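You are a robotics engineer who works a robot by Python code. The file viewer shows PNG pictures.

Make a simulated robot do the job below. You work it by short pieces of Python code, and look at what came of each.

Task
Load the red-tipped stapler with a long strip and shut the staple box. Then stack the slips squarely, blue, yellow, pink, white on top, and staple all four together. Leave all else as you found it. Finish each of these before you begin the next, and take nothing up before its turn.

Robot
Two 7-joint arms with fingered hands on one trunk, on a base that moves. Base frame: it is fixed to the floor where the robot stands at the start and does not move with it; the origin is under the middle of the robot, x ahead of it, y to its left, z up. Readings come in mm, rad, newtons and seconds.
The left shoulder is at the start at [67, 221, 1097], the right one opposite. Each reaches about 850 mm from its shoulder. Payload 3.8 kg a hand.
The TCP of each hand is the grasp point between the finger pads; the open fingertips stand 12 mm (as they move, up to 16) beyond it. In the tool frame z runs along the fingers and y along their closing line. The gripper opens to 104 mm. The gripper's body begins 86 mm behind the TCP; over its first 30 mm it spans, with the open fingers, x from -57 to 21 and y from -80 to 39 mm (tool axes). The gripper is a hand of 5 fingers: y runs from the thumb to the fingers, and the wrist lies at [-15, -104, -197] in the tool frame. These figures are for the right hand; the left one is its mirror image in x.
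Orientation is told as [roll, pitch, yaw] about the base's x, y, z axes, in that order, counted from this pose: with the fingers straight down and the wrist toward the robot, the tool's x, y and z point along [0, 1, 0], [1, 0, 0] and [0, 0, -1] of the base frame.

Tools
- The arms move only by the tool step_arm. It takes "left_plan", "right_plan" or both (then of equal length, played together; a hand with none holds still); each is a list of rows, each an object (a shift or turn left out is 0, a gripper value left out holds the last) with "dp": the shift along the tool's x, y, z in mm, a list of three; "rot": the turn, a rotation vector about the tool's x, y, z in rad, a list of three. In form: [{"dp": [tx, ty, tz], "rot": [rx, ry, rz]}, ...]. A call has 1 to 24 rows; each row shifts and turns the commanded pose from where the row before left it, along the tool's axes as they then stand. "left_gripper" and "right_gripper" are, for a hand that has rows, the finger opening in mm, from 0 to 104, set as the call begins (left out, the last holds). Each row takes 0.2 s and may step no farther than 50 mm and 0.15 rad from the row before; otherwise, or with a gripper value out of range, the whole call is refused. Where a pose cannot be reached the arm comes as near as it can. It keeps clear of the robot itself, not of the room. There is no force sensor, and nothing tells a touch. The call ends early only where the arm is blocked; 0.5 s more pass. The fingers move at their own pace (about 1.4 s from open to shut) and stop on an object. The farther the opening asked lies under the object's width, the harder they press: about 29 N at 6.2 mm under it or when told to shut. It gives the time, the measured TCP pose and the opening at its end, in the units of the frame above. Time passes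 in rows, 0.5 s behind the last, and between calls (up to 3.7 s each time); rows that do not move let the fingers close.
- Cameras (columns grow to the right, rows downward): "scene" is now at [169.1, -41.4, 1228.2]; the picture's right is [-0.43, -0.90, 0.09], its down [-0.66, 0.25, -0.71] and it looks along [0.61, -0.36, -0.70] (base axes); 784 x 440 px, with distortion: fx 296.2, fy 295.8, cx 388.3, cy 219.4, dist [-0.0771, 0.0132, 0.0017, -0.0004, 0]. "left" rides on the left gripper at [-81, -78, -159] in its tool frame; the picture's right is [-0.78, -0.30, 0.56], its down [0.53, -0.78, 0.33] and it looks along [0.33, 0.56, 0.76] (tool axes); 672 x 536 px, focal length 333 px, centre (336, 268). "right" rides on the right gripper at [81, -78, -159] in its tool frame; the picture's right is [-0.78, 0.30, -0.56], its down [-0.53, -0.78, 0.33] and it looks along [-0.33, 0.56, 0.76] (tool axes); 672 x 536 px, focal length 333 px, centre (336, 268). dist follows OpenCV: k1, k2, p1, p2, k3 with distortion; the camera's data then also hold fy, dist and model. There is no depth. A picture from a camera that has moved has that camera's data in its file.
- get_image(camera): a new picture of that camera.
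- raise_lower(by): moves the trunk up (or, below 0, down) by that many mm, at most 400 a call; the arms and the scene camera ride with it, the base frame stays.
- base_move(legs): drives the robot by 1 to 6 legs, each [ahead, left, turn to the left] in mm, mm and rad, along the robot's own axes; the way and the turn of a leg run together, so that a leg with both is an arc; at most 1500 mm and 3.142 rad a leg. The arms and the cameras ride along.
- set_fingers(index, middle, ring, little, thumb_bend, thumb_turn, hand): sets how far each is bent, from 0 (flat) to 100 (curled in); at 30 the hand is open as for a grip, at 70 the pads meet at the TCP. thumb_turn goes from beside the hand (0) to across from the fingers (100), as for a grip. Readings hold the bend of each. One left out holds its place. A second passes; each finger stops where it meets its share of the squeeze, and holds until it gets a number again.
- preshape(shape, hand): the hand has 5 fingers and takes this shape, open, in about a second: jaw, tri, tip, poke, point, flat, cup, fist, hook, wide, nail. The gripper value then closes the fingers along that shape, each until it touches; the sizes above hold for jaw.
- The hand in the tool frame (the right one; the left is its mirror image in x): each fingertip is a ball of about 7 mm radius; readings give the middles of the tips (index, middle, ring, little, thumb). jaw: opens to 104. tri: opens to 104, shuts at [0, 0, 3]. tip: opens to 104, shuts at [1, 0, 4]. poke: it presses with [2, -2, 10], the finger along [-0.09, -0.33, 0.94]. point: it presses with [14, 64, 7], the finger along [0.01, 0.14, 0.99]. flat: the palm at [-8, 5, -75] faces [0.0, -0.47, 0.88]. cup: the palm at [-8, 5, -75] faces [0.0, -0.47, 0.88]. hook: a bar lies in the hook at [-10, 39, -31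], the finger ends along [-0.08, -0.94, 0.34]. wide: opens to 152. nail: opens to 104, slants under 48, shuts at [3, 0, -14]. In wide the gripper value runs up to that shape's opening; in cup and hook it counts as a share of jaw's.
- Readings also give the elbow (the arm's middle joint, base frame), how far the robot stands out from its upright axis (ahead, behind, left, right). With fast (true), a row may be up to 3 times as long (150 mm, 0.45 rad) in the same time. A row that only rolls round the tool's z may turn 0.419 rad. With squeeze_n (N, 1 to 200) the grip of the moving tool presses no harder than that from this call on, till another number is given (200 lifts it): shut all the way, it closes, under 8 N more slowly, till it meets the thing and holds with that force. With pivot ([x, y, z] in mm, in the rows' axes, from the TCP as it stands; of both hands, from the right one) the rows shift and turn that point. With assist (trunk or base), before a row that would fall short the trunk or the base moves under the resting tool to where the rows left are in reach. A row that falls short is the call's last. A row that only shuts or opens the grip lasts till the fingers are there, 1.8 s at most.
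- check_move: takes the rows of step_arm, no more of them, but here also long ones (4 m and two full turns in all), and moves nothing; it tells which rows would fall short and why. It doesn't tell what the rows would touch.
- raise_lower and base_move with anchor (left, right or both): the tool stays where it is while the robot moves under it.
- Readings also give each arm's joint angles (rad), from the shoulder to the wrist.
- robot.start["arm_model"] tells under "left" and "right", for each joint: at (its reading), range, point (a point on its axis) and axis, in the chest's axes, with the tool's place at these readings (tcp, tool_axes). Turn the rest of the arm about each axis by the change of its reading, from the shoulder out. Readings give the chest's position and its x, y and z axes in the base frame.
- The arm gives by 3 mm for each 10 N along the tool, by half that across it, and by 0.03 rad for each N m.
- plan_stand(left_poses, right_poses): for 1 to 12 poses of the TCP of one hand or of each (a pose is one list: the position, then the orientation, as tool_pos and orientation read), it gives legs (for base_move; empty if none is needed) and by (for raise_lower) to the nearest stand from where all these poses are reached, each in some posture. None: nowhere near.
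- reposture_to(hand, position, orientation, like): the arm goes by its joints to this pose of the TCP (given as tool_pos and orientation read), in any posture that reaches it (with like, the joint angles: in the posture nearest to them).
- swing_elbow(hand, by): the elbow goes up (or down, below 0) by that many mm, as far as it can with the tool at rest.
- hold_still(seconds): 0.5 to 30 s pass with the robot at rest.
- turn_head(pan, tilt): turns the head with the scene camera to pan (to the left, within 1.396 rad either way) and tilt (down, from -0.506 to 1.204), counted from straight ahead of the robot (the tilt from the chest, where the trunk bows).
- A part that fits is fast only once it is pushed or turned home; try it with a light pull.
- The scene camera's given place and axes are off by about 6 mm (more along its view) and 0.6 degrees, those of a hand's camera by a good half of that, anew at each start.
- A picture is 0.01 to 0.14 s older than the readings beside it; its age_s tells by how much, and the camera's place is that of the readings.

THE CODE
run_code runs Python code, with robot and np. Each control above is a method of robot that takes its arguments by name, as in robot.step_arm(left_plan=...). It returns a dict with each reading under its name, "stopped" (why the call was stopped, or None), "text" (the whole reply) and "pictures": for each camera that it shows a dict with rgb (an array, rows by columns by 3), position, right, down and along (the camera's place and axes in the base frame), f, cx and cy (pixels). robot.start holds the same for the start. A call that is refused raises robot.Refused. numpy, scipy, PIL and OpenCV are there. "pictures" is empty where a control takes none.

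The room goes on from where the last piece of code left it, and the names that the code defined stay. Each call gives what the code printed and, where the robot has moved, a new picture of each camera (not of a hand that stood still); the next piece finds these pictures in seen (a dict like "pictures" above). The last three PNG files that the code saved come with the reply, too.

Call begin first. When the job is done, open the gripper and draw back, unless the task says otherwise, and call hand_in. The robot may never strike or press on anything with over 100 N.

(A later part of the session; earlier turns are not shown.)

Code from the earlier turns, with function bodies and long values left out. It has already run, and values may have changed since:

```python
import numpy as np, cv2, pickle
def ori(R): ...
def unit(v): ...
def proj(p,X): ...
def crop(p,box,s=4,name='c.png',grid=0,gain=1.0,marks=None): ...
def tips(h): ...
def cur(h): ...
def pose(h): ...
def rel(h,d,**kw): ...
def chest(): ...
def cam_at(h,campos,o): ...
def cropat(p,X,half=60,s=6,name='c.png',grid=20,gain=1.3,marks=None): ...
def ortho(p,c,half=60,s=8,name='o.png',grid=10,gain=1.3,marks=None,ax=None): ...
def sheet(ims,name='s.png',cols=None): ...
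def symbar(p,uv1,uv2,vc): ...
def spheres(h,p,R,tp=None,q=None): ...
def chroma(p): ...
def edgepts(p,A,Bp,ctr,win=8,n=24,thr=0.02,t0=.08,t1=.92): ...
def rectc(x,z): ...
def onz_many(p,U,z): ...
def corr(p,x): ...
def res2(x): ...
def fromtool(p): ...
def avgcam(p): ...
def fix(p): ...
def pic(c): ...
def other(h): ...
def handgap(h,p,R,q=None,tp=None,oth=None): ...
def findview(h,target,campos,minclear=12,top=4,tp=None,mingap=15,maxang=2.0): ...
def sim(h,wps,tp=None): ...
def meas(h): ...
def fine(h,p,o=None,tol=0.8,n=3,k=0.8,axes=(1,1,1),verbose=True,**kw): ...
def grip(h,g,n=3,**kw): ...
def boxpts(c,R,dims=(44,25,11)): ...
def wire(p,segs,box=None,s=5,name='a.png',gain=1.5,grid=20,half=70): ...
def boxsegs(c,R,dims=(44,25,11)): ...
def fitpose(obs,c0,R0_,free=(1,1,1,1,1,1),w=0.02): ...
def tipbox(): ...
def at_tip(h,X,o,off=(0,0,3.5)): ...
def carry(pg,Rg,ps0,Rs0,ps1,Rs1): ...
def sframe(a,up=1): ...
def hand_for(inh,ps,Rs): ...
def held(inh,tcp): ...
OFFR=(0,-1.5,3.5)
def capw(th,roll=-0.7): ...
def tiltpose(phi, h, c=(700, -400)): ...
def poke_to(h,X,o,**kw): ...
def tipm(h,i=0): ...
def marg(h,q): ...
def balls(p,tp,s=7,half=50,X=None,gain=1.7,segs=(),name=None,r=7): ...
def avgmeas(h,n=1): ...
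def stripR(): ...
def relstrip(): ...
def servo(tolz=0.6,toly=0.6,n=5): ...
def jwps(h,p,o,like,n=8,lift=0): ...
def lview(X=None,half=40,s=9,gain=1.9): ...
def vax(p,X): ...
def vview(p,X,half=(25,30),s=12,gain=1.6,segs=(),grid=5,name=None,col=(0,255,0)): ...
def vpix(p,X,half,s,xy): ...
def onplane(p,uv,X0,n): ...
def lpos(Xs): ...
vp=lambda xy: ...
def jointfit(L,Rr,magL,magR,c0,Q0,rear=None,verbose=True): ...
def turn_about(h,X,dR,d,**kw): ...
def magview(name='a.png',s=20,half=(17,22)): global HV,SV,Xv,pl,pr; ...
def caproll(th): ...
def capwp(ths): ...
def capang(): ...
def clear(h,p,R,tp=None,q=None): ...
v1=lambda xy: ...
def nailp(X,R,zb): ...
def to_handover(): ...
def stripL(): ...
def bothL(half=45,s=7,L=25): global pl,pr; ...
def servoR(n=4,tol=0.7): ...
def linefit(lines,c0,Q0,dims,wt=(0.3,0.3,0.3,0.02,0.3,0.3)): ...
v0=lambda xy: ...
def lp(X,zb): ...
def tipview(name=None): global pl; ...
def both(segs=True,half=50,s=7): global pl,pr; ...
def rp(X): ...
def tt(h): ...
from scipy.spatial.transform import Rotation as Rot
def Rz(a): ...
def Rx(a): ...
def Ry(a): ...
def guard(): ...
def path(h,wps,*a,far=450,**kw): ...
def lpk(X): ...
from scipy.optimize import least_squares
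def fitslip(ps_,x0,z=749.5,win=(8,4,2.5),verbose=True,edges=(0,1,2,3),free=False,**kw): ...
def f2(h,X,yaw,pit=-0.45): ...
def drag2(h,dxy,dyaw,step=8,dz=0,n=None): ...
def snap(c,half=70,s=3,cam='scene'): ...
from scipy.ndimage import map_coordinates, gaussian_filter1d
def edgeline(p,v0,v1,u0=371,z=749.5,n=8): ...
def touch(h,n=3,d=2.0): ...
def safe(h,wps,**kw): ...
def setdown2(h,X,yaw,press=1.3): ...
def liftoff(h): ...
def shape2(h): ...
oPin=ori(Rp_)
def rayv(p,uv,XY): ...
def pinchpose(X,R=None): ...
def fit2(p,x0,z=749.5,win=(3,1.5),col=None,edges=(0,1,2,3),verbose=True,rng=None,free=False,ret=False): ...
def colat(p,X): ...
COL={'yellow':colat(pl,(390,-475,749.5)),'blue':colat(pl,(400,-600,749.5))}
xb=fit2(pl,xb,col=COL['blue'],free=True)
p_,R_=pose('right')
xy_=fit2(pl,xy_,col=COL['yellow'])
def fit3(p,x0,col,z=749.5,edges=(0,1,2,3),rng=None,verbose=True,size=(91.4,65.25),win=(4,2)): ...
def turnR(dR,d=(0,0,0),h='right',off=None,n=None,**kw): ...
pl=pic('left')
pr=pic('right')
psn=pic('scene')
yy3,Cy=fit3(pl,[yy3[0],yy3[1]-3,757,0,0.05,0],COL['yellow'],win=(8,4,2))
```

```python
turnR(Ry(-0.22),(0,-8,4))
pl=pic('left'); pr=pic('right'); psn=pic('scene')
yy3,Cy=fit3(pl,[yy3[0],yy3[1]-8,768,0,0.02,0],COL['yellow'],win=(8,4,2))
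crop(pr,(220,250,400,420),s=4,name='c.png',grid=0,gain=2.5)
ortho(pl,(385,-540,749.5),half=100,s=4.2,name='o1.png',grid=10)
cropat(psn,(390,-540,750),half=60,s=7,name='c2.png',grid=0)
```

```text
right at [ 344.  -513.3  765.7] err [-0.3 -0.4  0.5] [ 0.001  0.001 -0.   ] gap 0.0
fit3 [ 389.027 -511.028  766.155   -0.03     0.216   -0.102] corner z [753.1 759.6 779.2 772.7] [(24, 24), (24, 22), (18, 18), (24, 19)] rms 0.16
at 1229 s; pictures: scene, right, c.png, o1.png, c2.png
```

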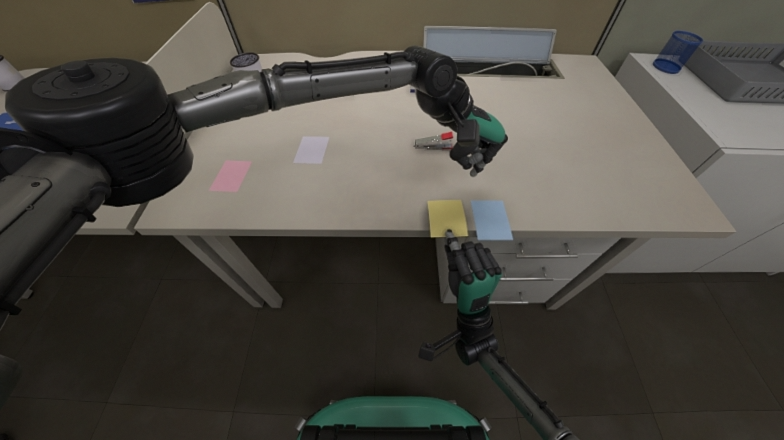

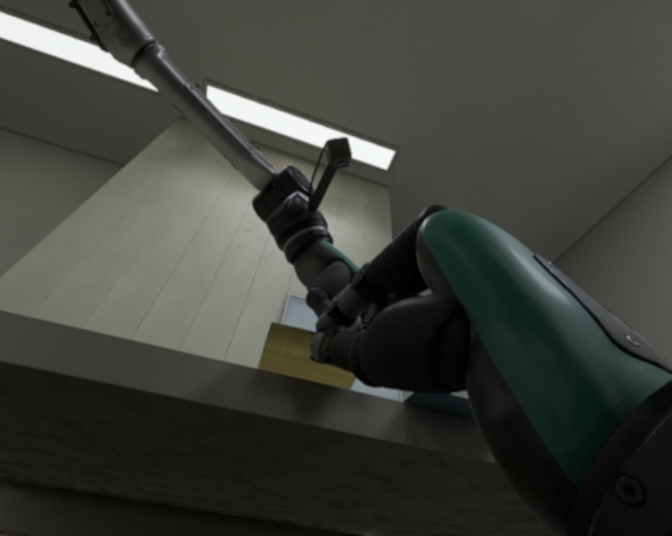

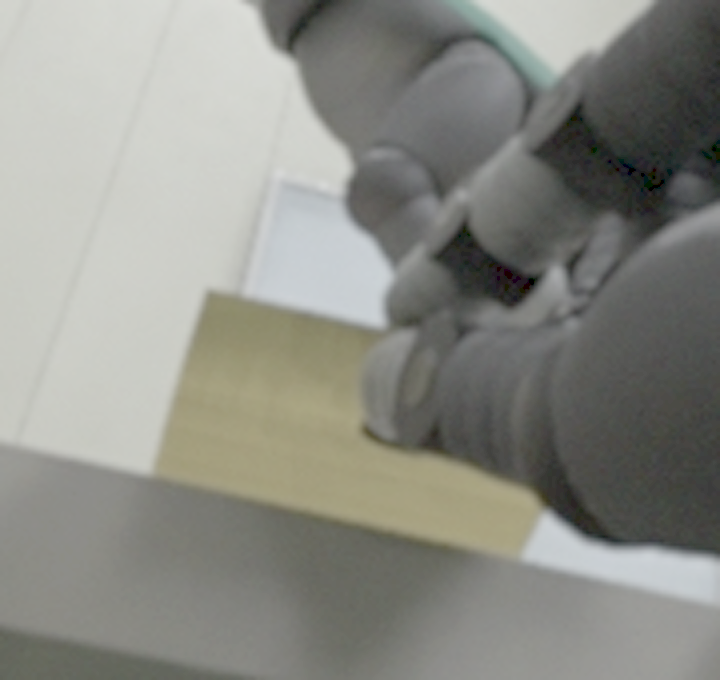

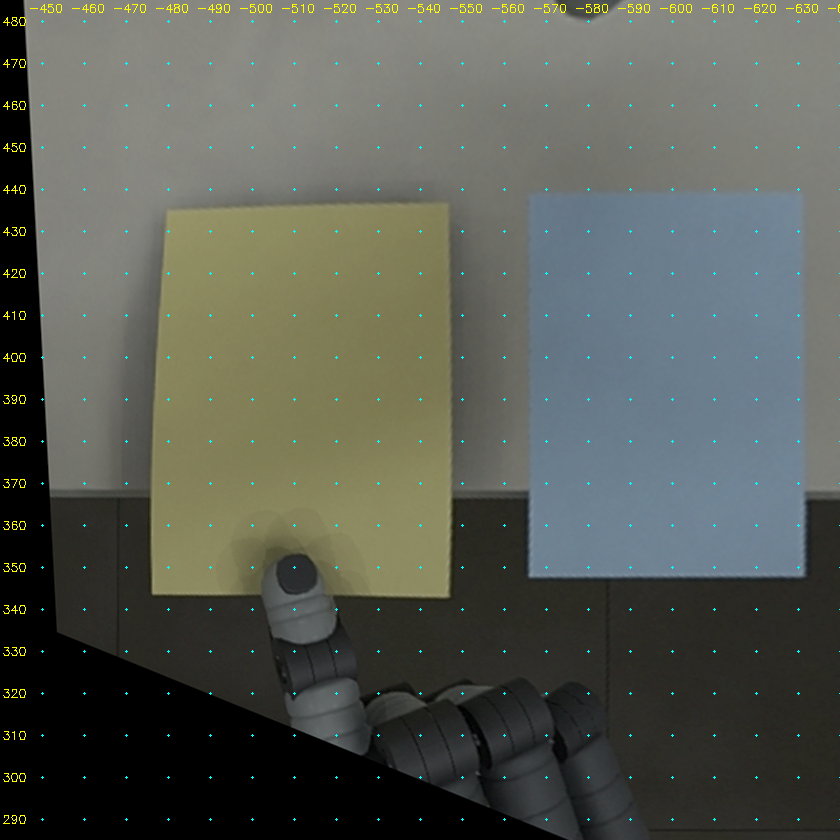

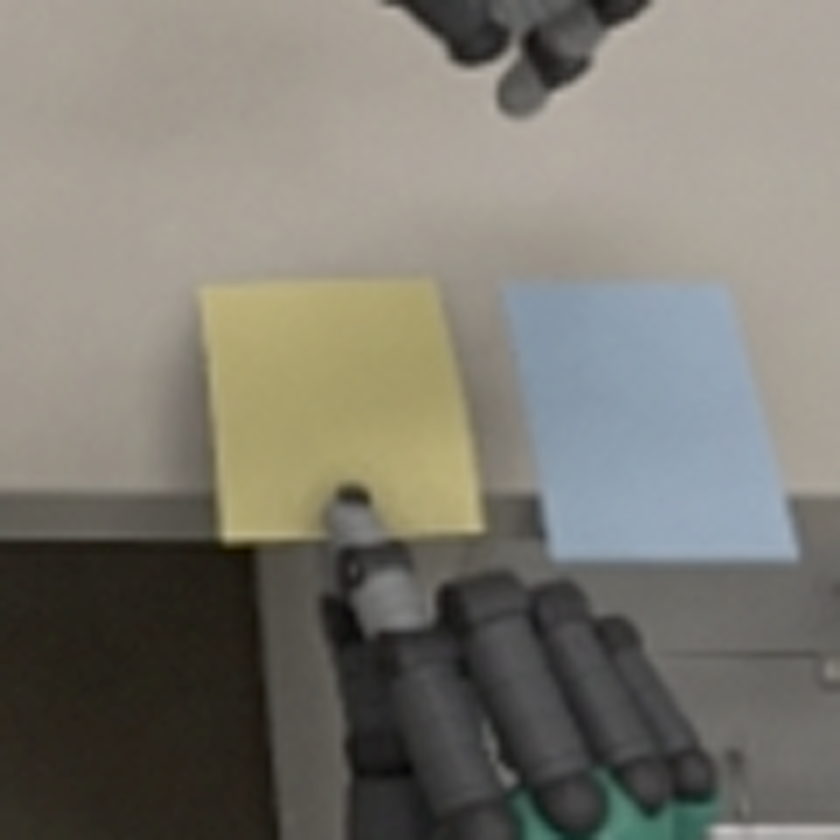

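```python
turnR(Rx(0.05),(-11,0,8))
rel('right',[0,-87,0],step=10)
pl=pic('left'); pr=pic('right'); psn=pic('scene')
yy3,Cy=fit3(pl,[378,-598,773,0,0.2,0],COL['yellow'],win=(8,4,2))
print(tips('right')[[0,4]])
ortho(pl,(385,-598,749.5),half=70,s=6,name='o1.png',grid=10)
cropat(psn,(390,-600,750),half=60,s=7,name='c2.png',grid=0)
```

```text
right at [ 333.3 -511.5  772.3] err [-0.1  1.4 -0.9] [-0.004  0.003 -0.001] gap 0.0
right at [ 336.3 -601.   773.1] err [ 3.  -1.1 -0.1] [-0.004  0.002 -0.   ] gap 0.0
fit3 [ 379.861 -600.441  773.343   -0.028    0.223   -0.095] corner z [760.2 766.3 786.5 780.4] [(24, 24), (22, 17), (18, 18), (24, 19)] rms 0.19
[[ 338.313 -599.355  780.599]
 [ 341.551 -598.656  769.147]]
at 1233 s; pictures: scene, right, o1.png, c2.png
```

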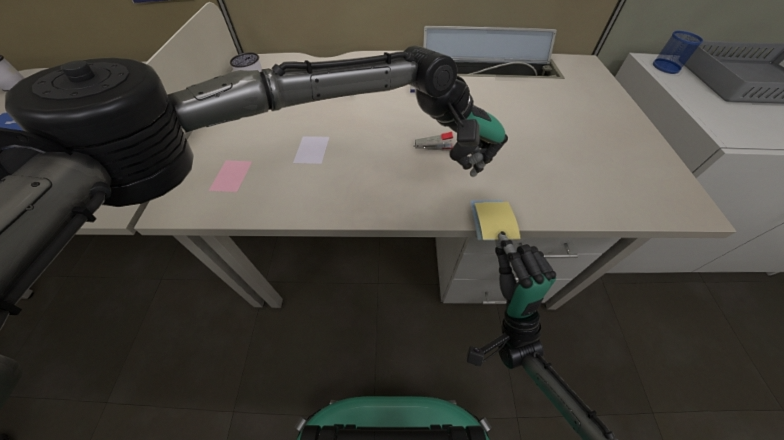

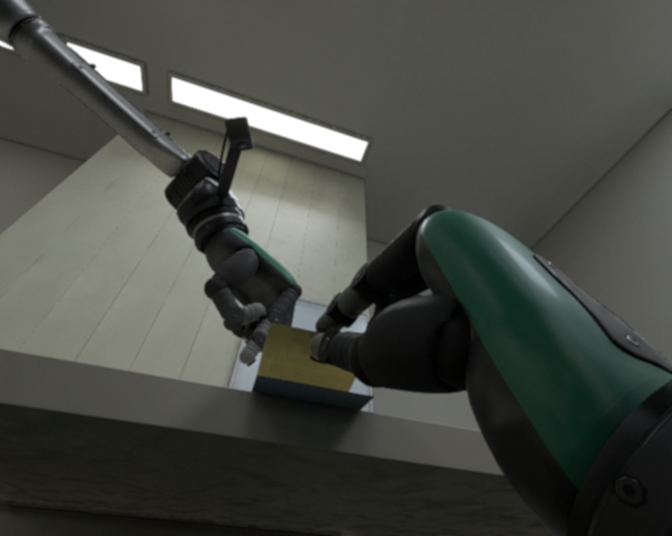

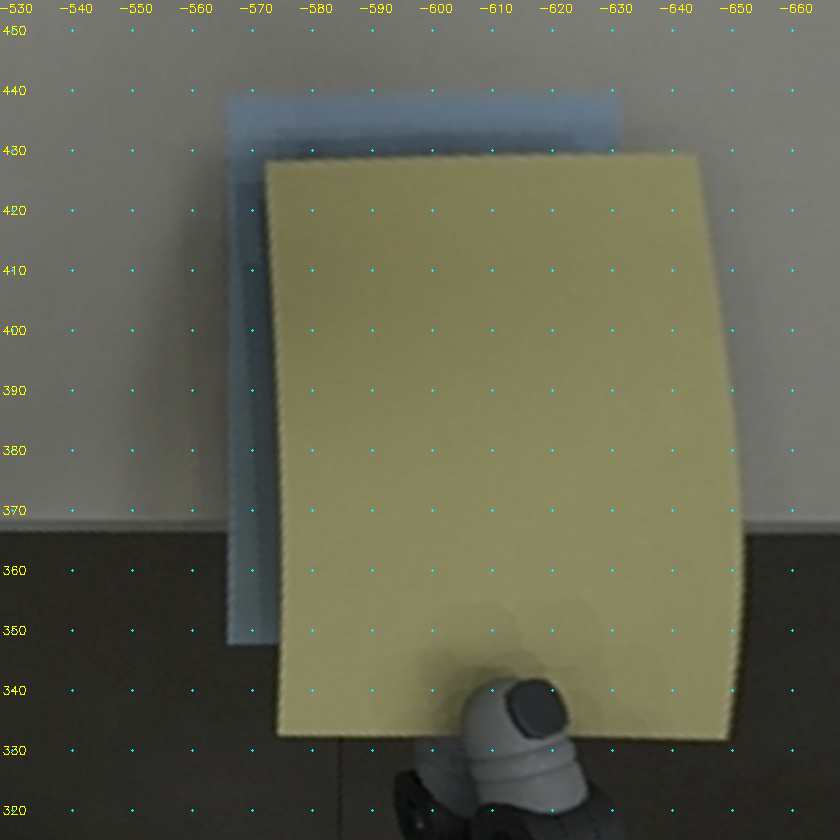

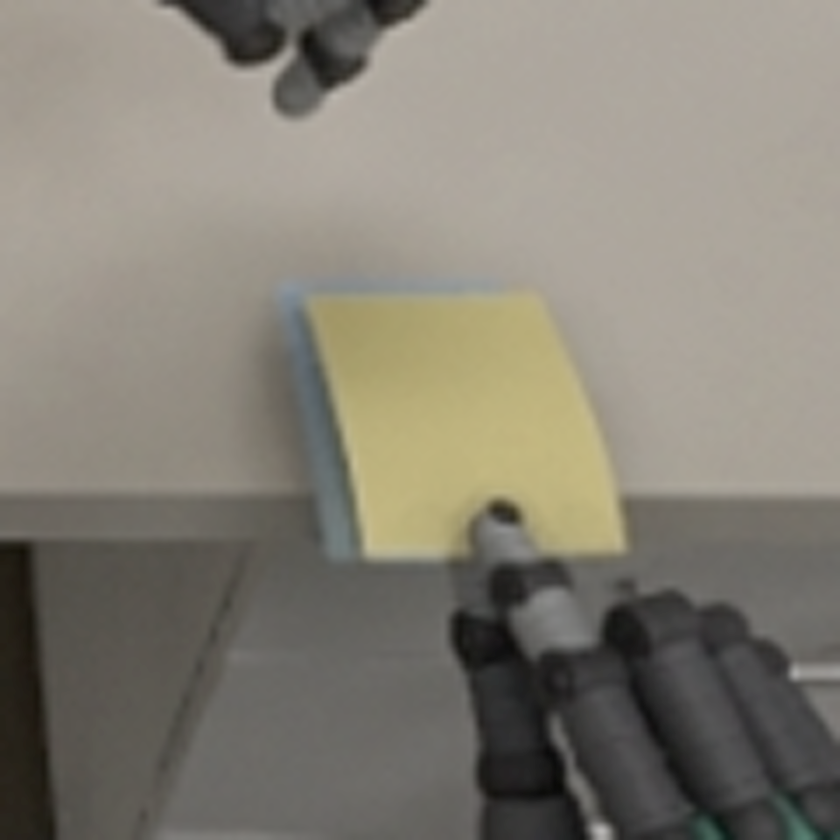

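```python
turnR(Rx(-0.03)@Ry(0.22),(-3.5,1.0,-14))
print(tips('right')[[0,4]])
pl=pic('left')
ortho(pl,(385,-598,749.5),half=70,s=6,name='o1.png',grid=10)
xb=fit2(pl,xb,col=COL['blue'])
yy3,Cy=fit3(pl,[377,-599,755,0,0.1,0],COL['yellow'],win=(6,4,2))
```

```text
right at [ 331.3 -598.6  758.7] err [ 1.2  0.2 -1.3] [ 0.004 -0.002 -0.005] gap 0.0
[[ 334.844 -596.882  765.555]
 [ 335.552 -596.455  753.661]]
fit2 [ 394.13  -599.632   -0.005] [(24, 24, -0.01), (4, 4, -0.14), (0, 0, None), (4, 4, -0.12)]
fit3 [ 376.088 -597.507  757.966   -0.026    0.169   -0.031] corner z [749.3 751.3 766.6 764.7] [(24, 24), (24, 18), (18, 18), (24, 19)] rms 0.22
at 1235 s; pictures: scene, right, o1.png
```

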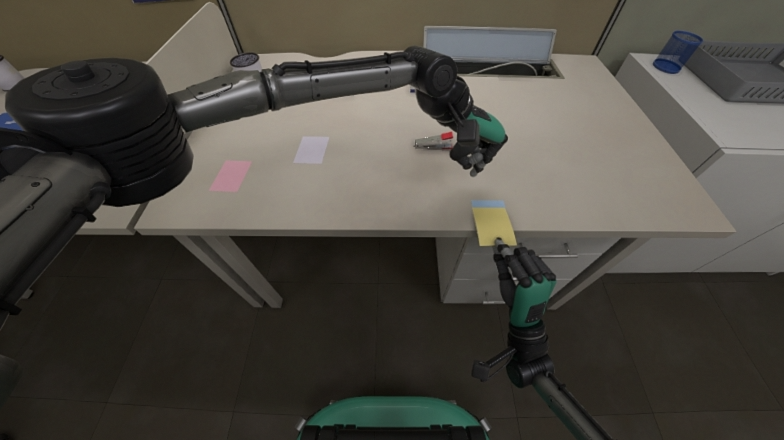

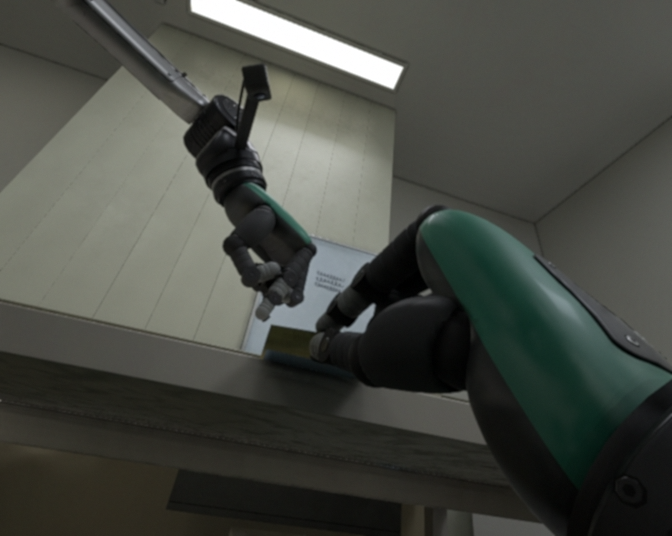

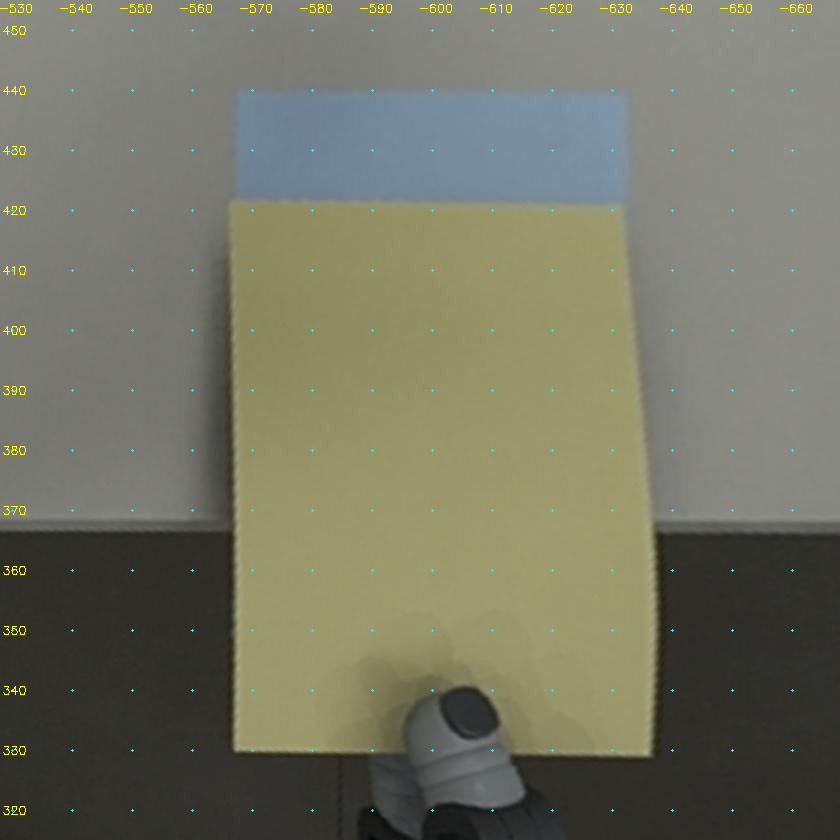

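```python
turnR(Rz(0.012),(0.5,-1.2,-7.5))
print(tips('right')[[0,4]])
pl=pic('left')
ortho(pl,(385,-598,749.5),half=70,s=6,name='o1.png',grid=10)
xb=fit2(pl,xb,col=COL['blue'])
yy3,Cy=fit3(pl,[377,-599,751,0,0.02,0],COL['yellow'],win=(5,3,2))
xy_=fit2(pl,[377,-599,0],col=COL['yellow'])
```

```text
right at [ 331.8 -600.7  751.5] err [ 1.3 -0.6 -1. ] [ 0.002 -0.004 -0.004] gap 0.0
[[ 335.349 -598.861  758.357]
 [ 336.072 -598.45   746.464]]
fit2 [ 394.187 -599.61    -0.002] [(24, 24, -0.01), (4, 4, -0.15), (0, 0, None), (4, 4, -0.15)]
fit3 [ 376.68  -598.703  752.522   -0.01     0.066   -0.028] corner z [748.6 750.4 756.4 754.6] [(24, 24), (24, 19), (17, 17), (24, 21)] rms 0.22
fit2 [ 376.528 -599.188   -0.003] [(24, 24, -0.16), (24, 2, -1.65), (17, 17, -0.38), (24, 24, -0.12)]
at 1236 s; pictures: scene, right, o1.png
```

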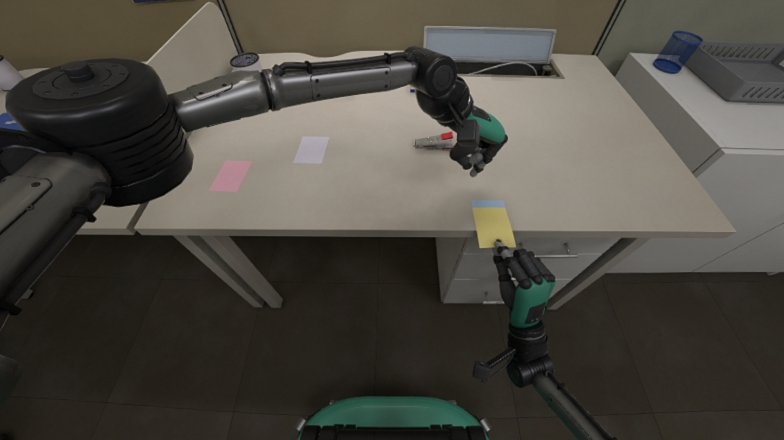

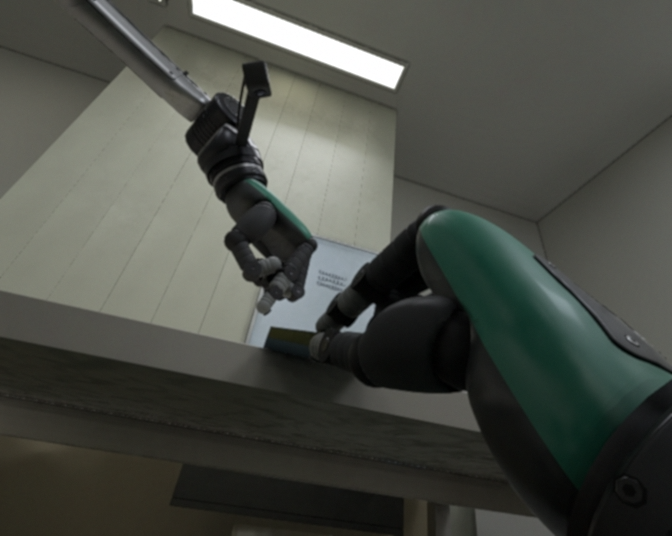

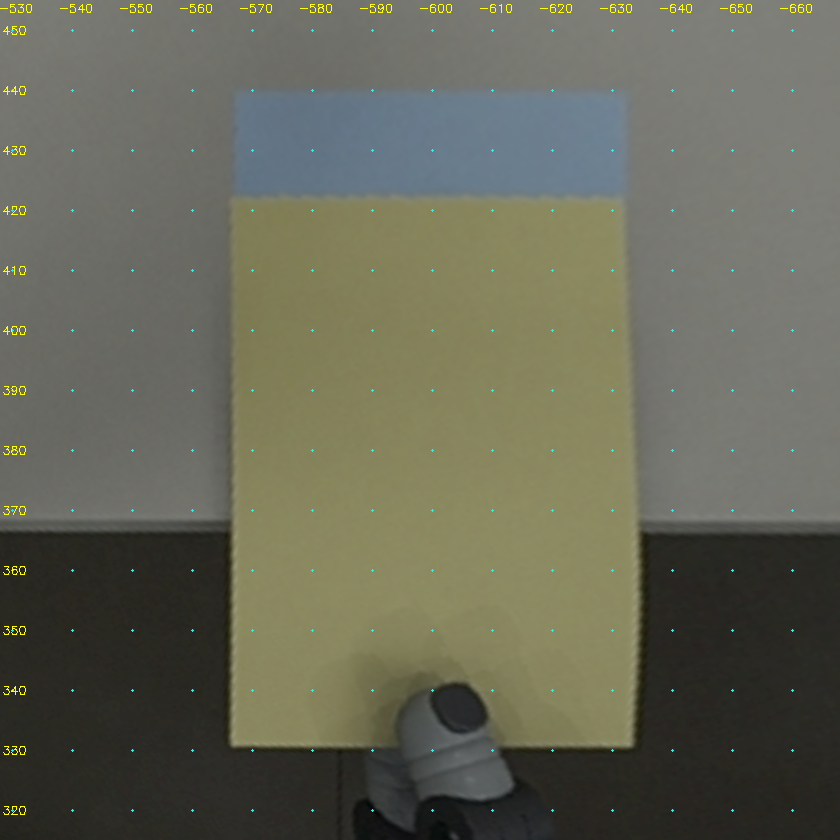

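```python
turnR(Ry(0.07),(0,-0.3,-2.2))
rel('right',[6.5,0,0],step=2)
print(tips('right')[[0,4]])
pl=pic('left')
ortho(pl,(385,-598,749.5),half=70,s=6,name='o1.png',grid=10)
xb=fit2(pl,xb,col=COL['blue'])
yy3,Cy=fit3(pl,[383,-599,750,0,0.0,0],COL['yellow'],win=(5,3,2))
xy_=fit2(pl,[383,-599,0],col=COL['yellow'])
```

```text
right at [ 330.9 -601.   750. ] err [ 0.2 -0.6 -0.5] [ 0.001 -0.    -0.006] gap 0.0
right at [ 336.7 -600.6  749.1] err [-0.4 -0.2 -1.4] [ 0.002 -0.002 -0.002] gap 0.0
[[ 340.761 -598.762  755.685]
 [ 340.627 -598.346  743.771]]
fit2 [ 398.831 -600.277    0.007] [(24, 24, 0.0), (3, 3, -0.07), (0, 0, None), (3, 3, -0.12)]
fit3 [ 382.355 -599.182  749.949    0.001   -0.003   -0.01 ] corner z [749.8 750.4 750.1 749.5] [(24, 24), (24, 20), (18, 18), (24, 24)] rms 0.1
fit2 [ 382.481 -599.356    0.003] [(24, 24, -0.17), (24, 20, -0.42), (17, 17, -0.24), (24, 22, -0.2)]
at 1238 s; pictures: scene, right, o1.png
```

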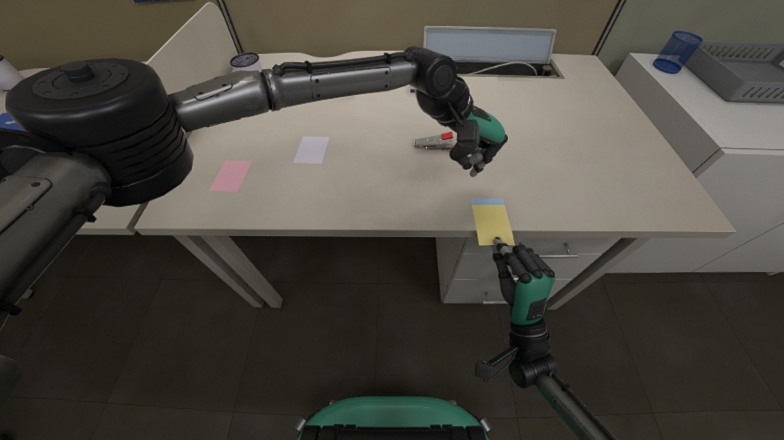

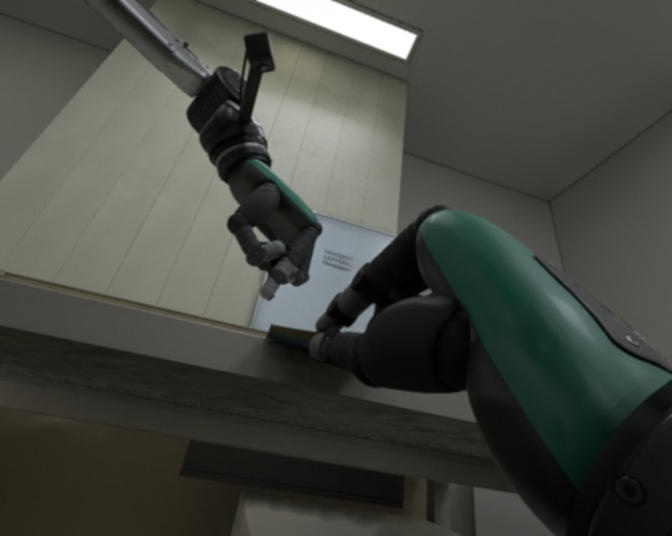

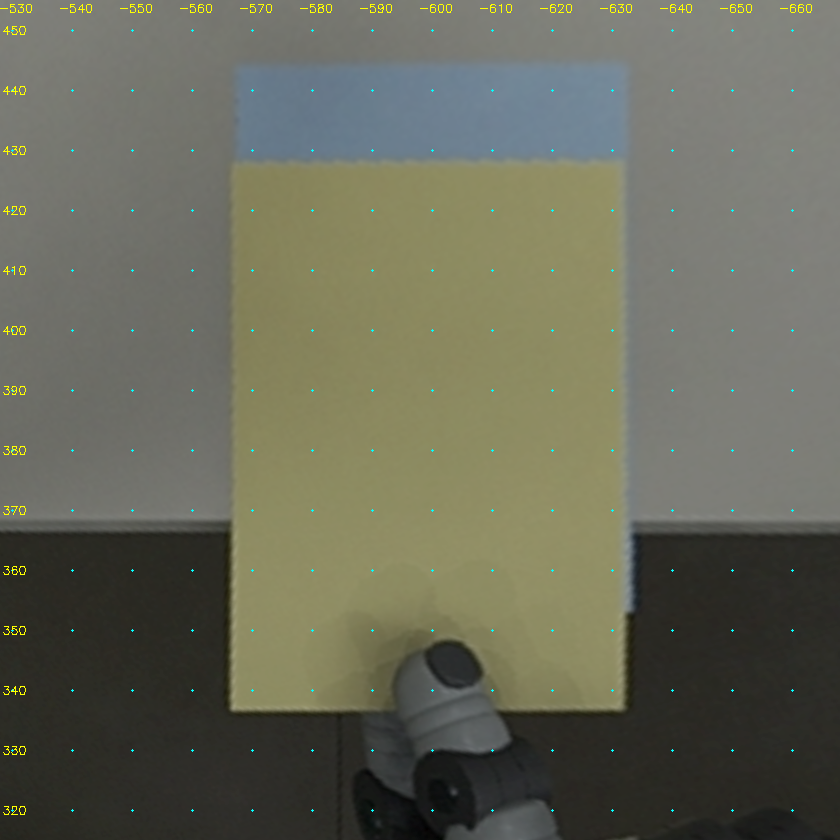

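```python
turnR(Ry(-0.29),(-1,0,32))
pl=pic('left'); xb=fit2(pl,xb,col=COL['blue'],win=(4,2))
rel('right',[21,0,0],step=7)
print(tips('right')[[0,4]])
pl=pic('left'); pr=pic('right')
ortho(pl,(398,-598,749.5),half=70,s=6,name='o1.png',grid=10)
yy3,Cy=fit3(pl,[401,-599,779,-0.02,0.2,-0.05],COL['yellow'],win=(8,4,2)); print(Cy)
crop(pr,(220,280,400,430),s=4,name='c.png',grid=0,gain=2.5)
```

```text
right at [ 337.3 -599.4  780.2] err [ 1.5  1.  -1.3] [ 0.004 -0.002 -0.004] gap 0.0
fit2 [ 392.257 -600.822    0.01 ] [(24, 23, -0.0), (0, 0, None), (0, 0, None), (4, 3, 0.02)]
right at [ 358.1 -598.9  781.1] err [ 1.3  1.5 -0.4] [ 0.005 -0.002 -0.005] gap 0.0
[[ 360.079 -597.132  788.569]
 [ 363.364 -596.693  777.118]]
fit3 [ 402.726 -599.545  783.643   -0.051    0.171   -0.103] corner z [772.6 779.2 794.7 788.1] [(24, 24), (20, 14), (17, 17), (24, 19)] rms 0.18
[[ 448.791 -569.412  772.556]
 [ 446.606 -634.291  779.154]
 [ 356.661 -629.678  794.73 ]
 [ 358.846 -564.799  788.132]]
at 1242 s; pictures: scene, right, o1.png, c.png
```

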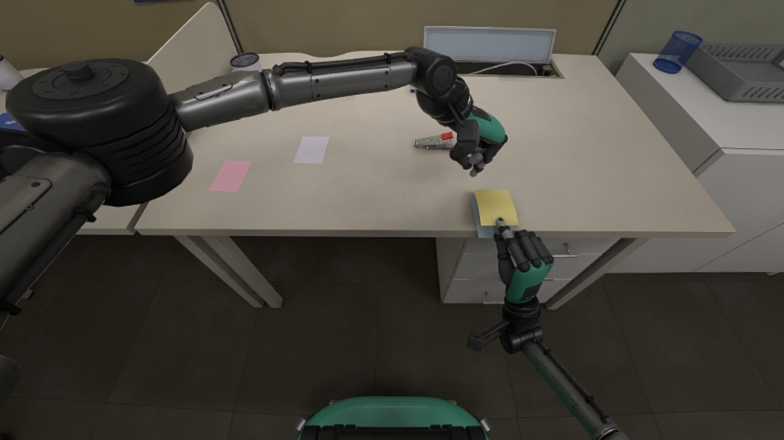

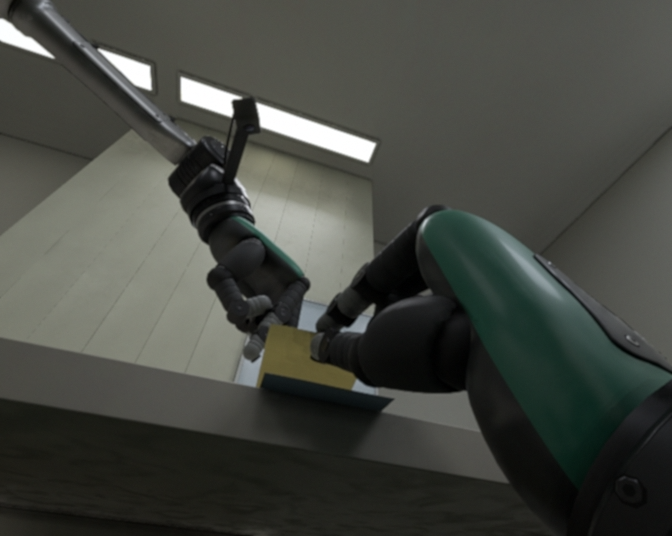

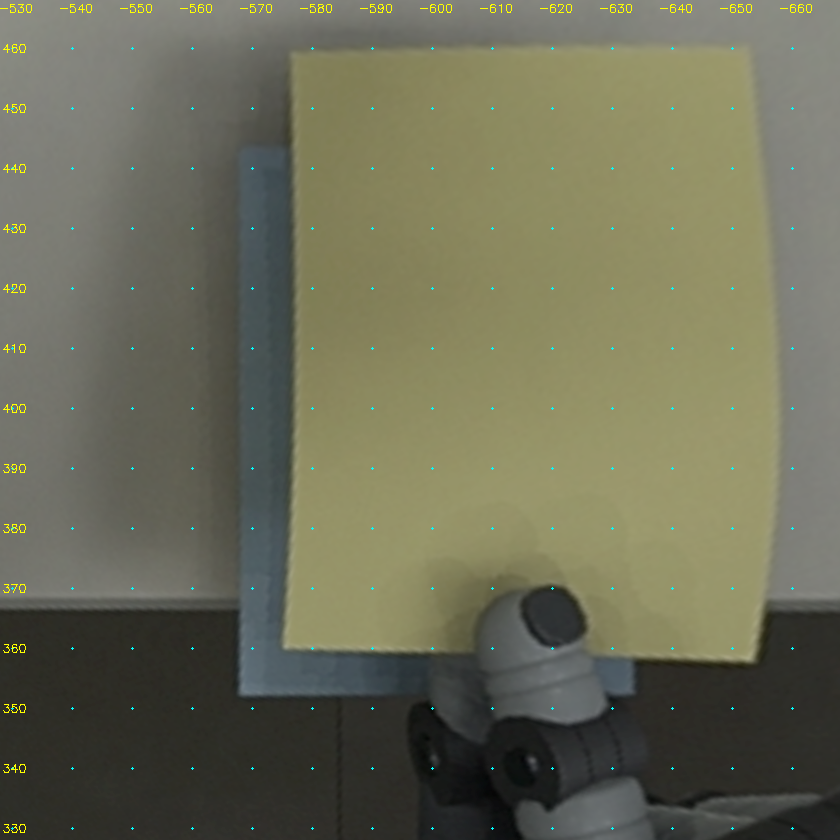

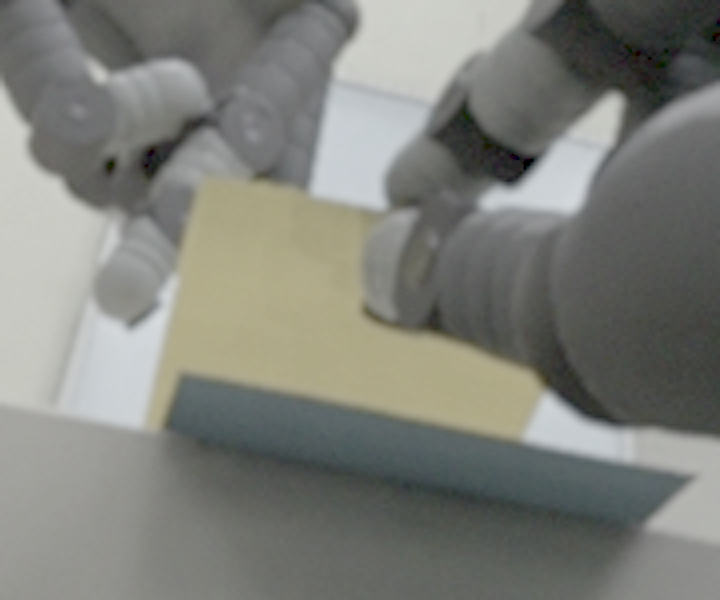

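```python
def look(c=(398,-600,749.5),half=62,s=7,name='o1.png',**kw):
    p=pic('left'); ortho(p,c,half=half,s=s,name=name,grid=10,gain=1.5,**kw); return p
turnR(Ry(0.20),(-1.0,-2.5,-5))
print(tips('right')[[0,4]])
pl=look()
yy3,Cy=fit3(pl,[400,-600,768,-0.02,0.3,-0.02],COL['yellow'],win=(8,4,2)); print(Cy)
```

```text
right at [ 356.3 -603.2  777.7] err [ 0.3 -0.3  0.5] [ 0.001  0.    -0.004] gap 0.0
[[ 359.742 -601.363  784.611]
 [ 360.655 -600.965  772.731]]
fit3 [ 399.742 -601.686  771.831   -0.046    0.331   -0.12 ] corner z [753.3 760.7 790.4 783. ] [(24, 24), (23, 13), (17, 16), (24, 21)] rms 0.2
[[ 443.13  -571.25   753.281]
 [ 442.699 -636.079  760.667]
 [ 356.355 -632.121  790.381]
 [ 356.785 -567.292  782.995]]
at 1243 s; pictures: scene, right, o1.png
```

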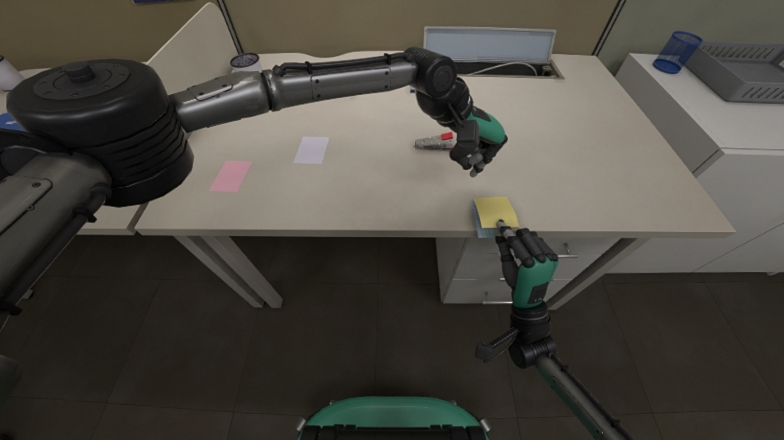

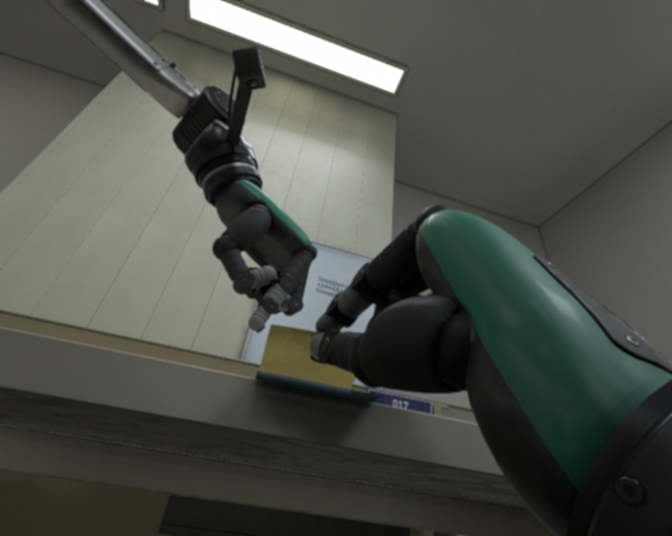

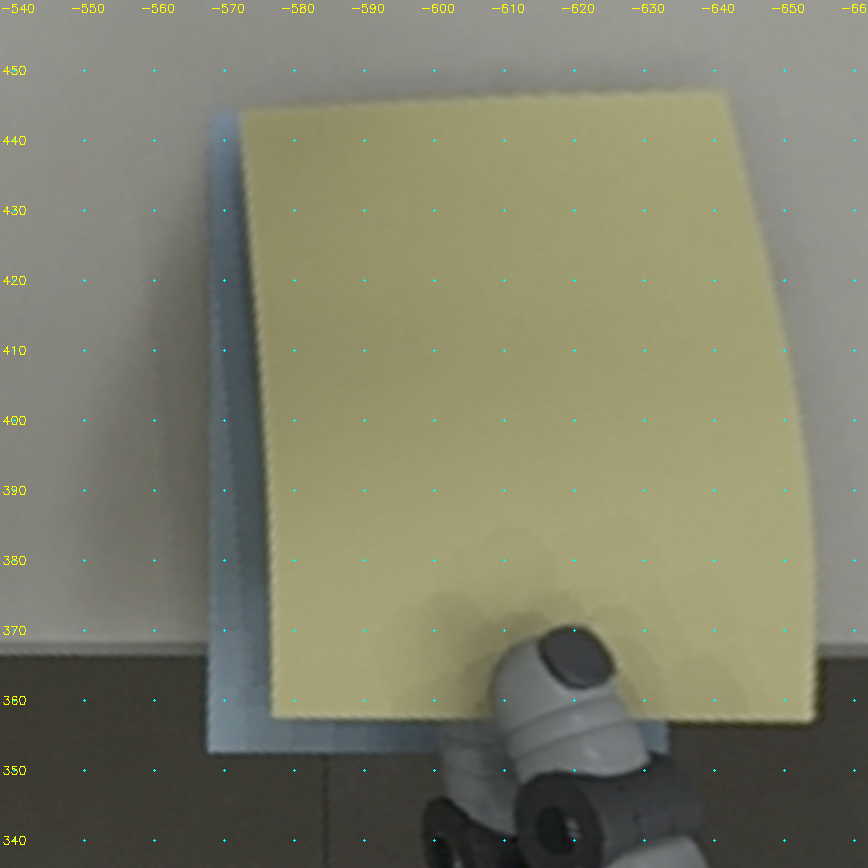

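```python
turnR(Rx(0.05),(0,1.3,0))
turnR(Ry(0.10),(-0.5,0,-3))
print(tips('right')[[0,4]])
pl=look()
yy3,Cy=fit3(pl,[400,-600,765,-0.0,0.3,0.0],COL['yellow'],win=(8,4,2)); print(Cy)
```

```text
right at [ 357.5 -602.   776.1] err [ 1.5 -0.3 -1. ] [ 0.002  0.001 -0.002] gap 0.0
right at [ 355.7 -601.3  774.9] err [0.1 0.3 0.4] [-0.001 -0.001 -0.001] gap 0.0
[[ 359.812 -599.844  781.519]
 [ 359.555 -598.868  769.64 ]]
fit3 [ 399.294 -599.694  767.933   -0.021    0.333   -0.023] corner z [752.3 753.7 783.6 782.2] [(24, 23), (24, 13), (17, 16), (24, 20)] rms 0.18
[[ 442.917 -567.99   752.289]
 [ 442.024 -633.219  753.683]
 [ 355.67  -631.398  783.576]
 [ 356.563 -566.169  782.183]]
at 1245 s; pictures: scene, right, o1.png
```

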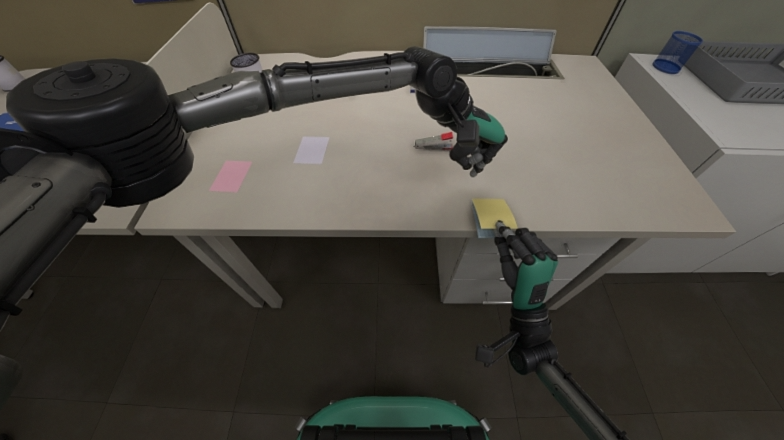

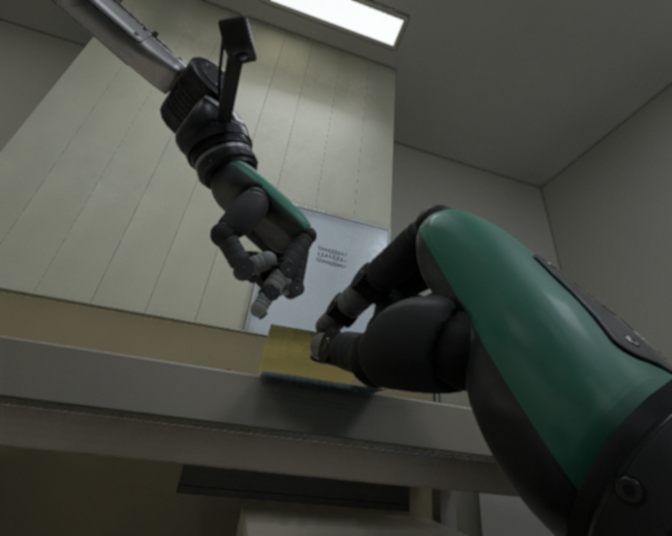

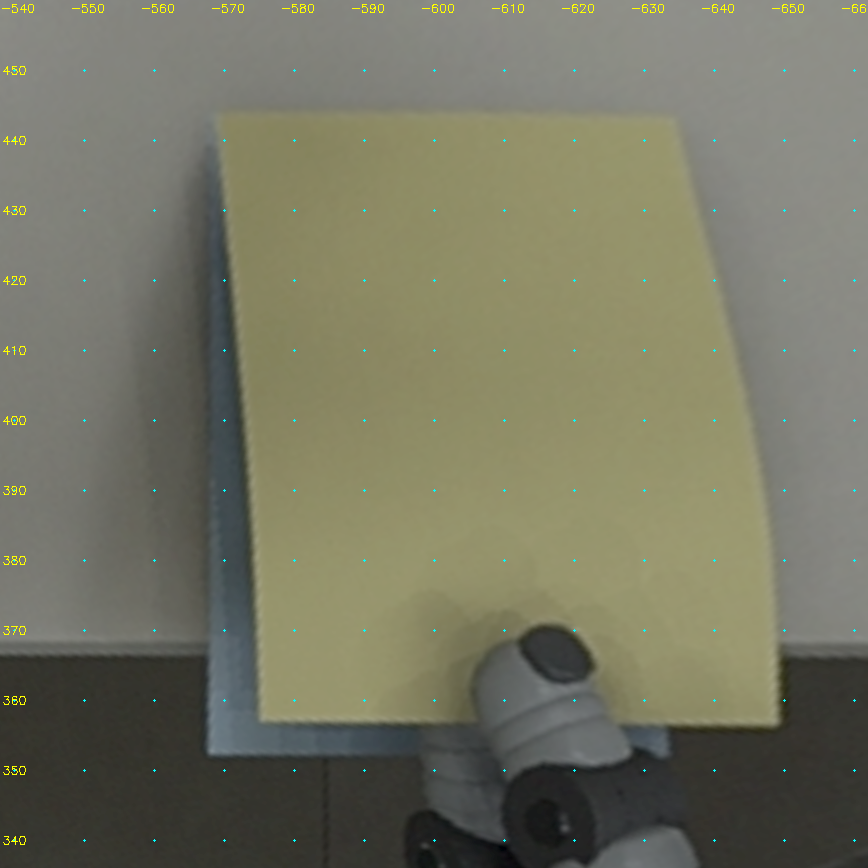

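```python
turnR(Rz(0.016),(0,-0.4,0))
turnR(Ry(0.22),(-2.2,0,-8))
print(tips('right')[[0,4]])
pl=look(); pr=pic('right')
yy3,Cy=fit3(pl,[399,-600,758,-0.0,0.2,0.0],COL['yellow'],win=(8,4,2)); print(Cy)
crop(pr,(220,280,400,430),s=4,name='c.png',grid=0,gain=2.5)
```

```text
right at [ 356.1 -601.4  774.5] err [0.4 0.7 0. ] [ 0.    -0.001 -0.005] gap 0.0
right at [ 353.5 -602.4  768.7] err [-0.4 -0.3  1.6] [-0.    -0.005 -0.002] gap 0.0
[[ 358.905 -600.906  774.289]
 [ 356.089 -599.919  762.747]]
fit3 [ 398.596 -599.977  757.188    0.006    0.18     0.005] corner z [749.2 748.9 765.2 765.5] [(24, 24), (24, 22), (16, 13), (24, 24)] rms 0.2
[[ 443.377 -567.062  749.182]
 [ 443.741 -632.31   748.853]
 [ 353.815 -632.893  765.195]
 [ 353.452 -567.645  765.524]]
at 1247 s; pictures: scene, right, o1.png, c.png
```

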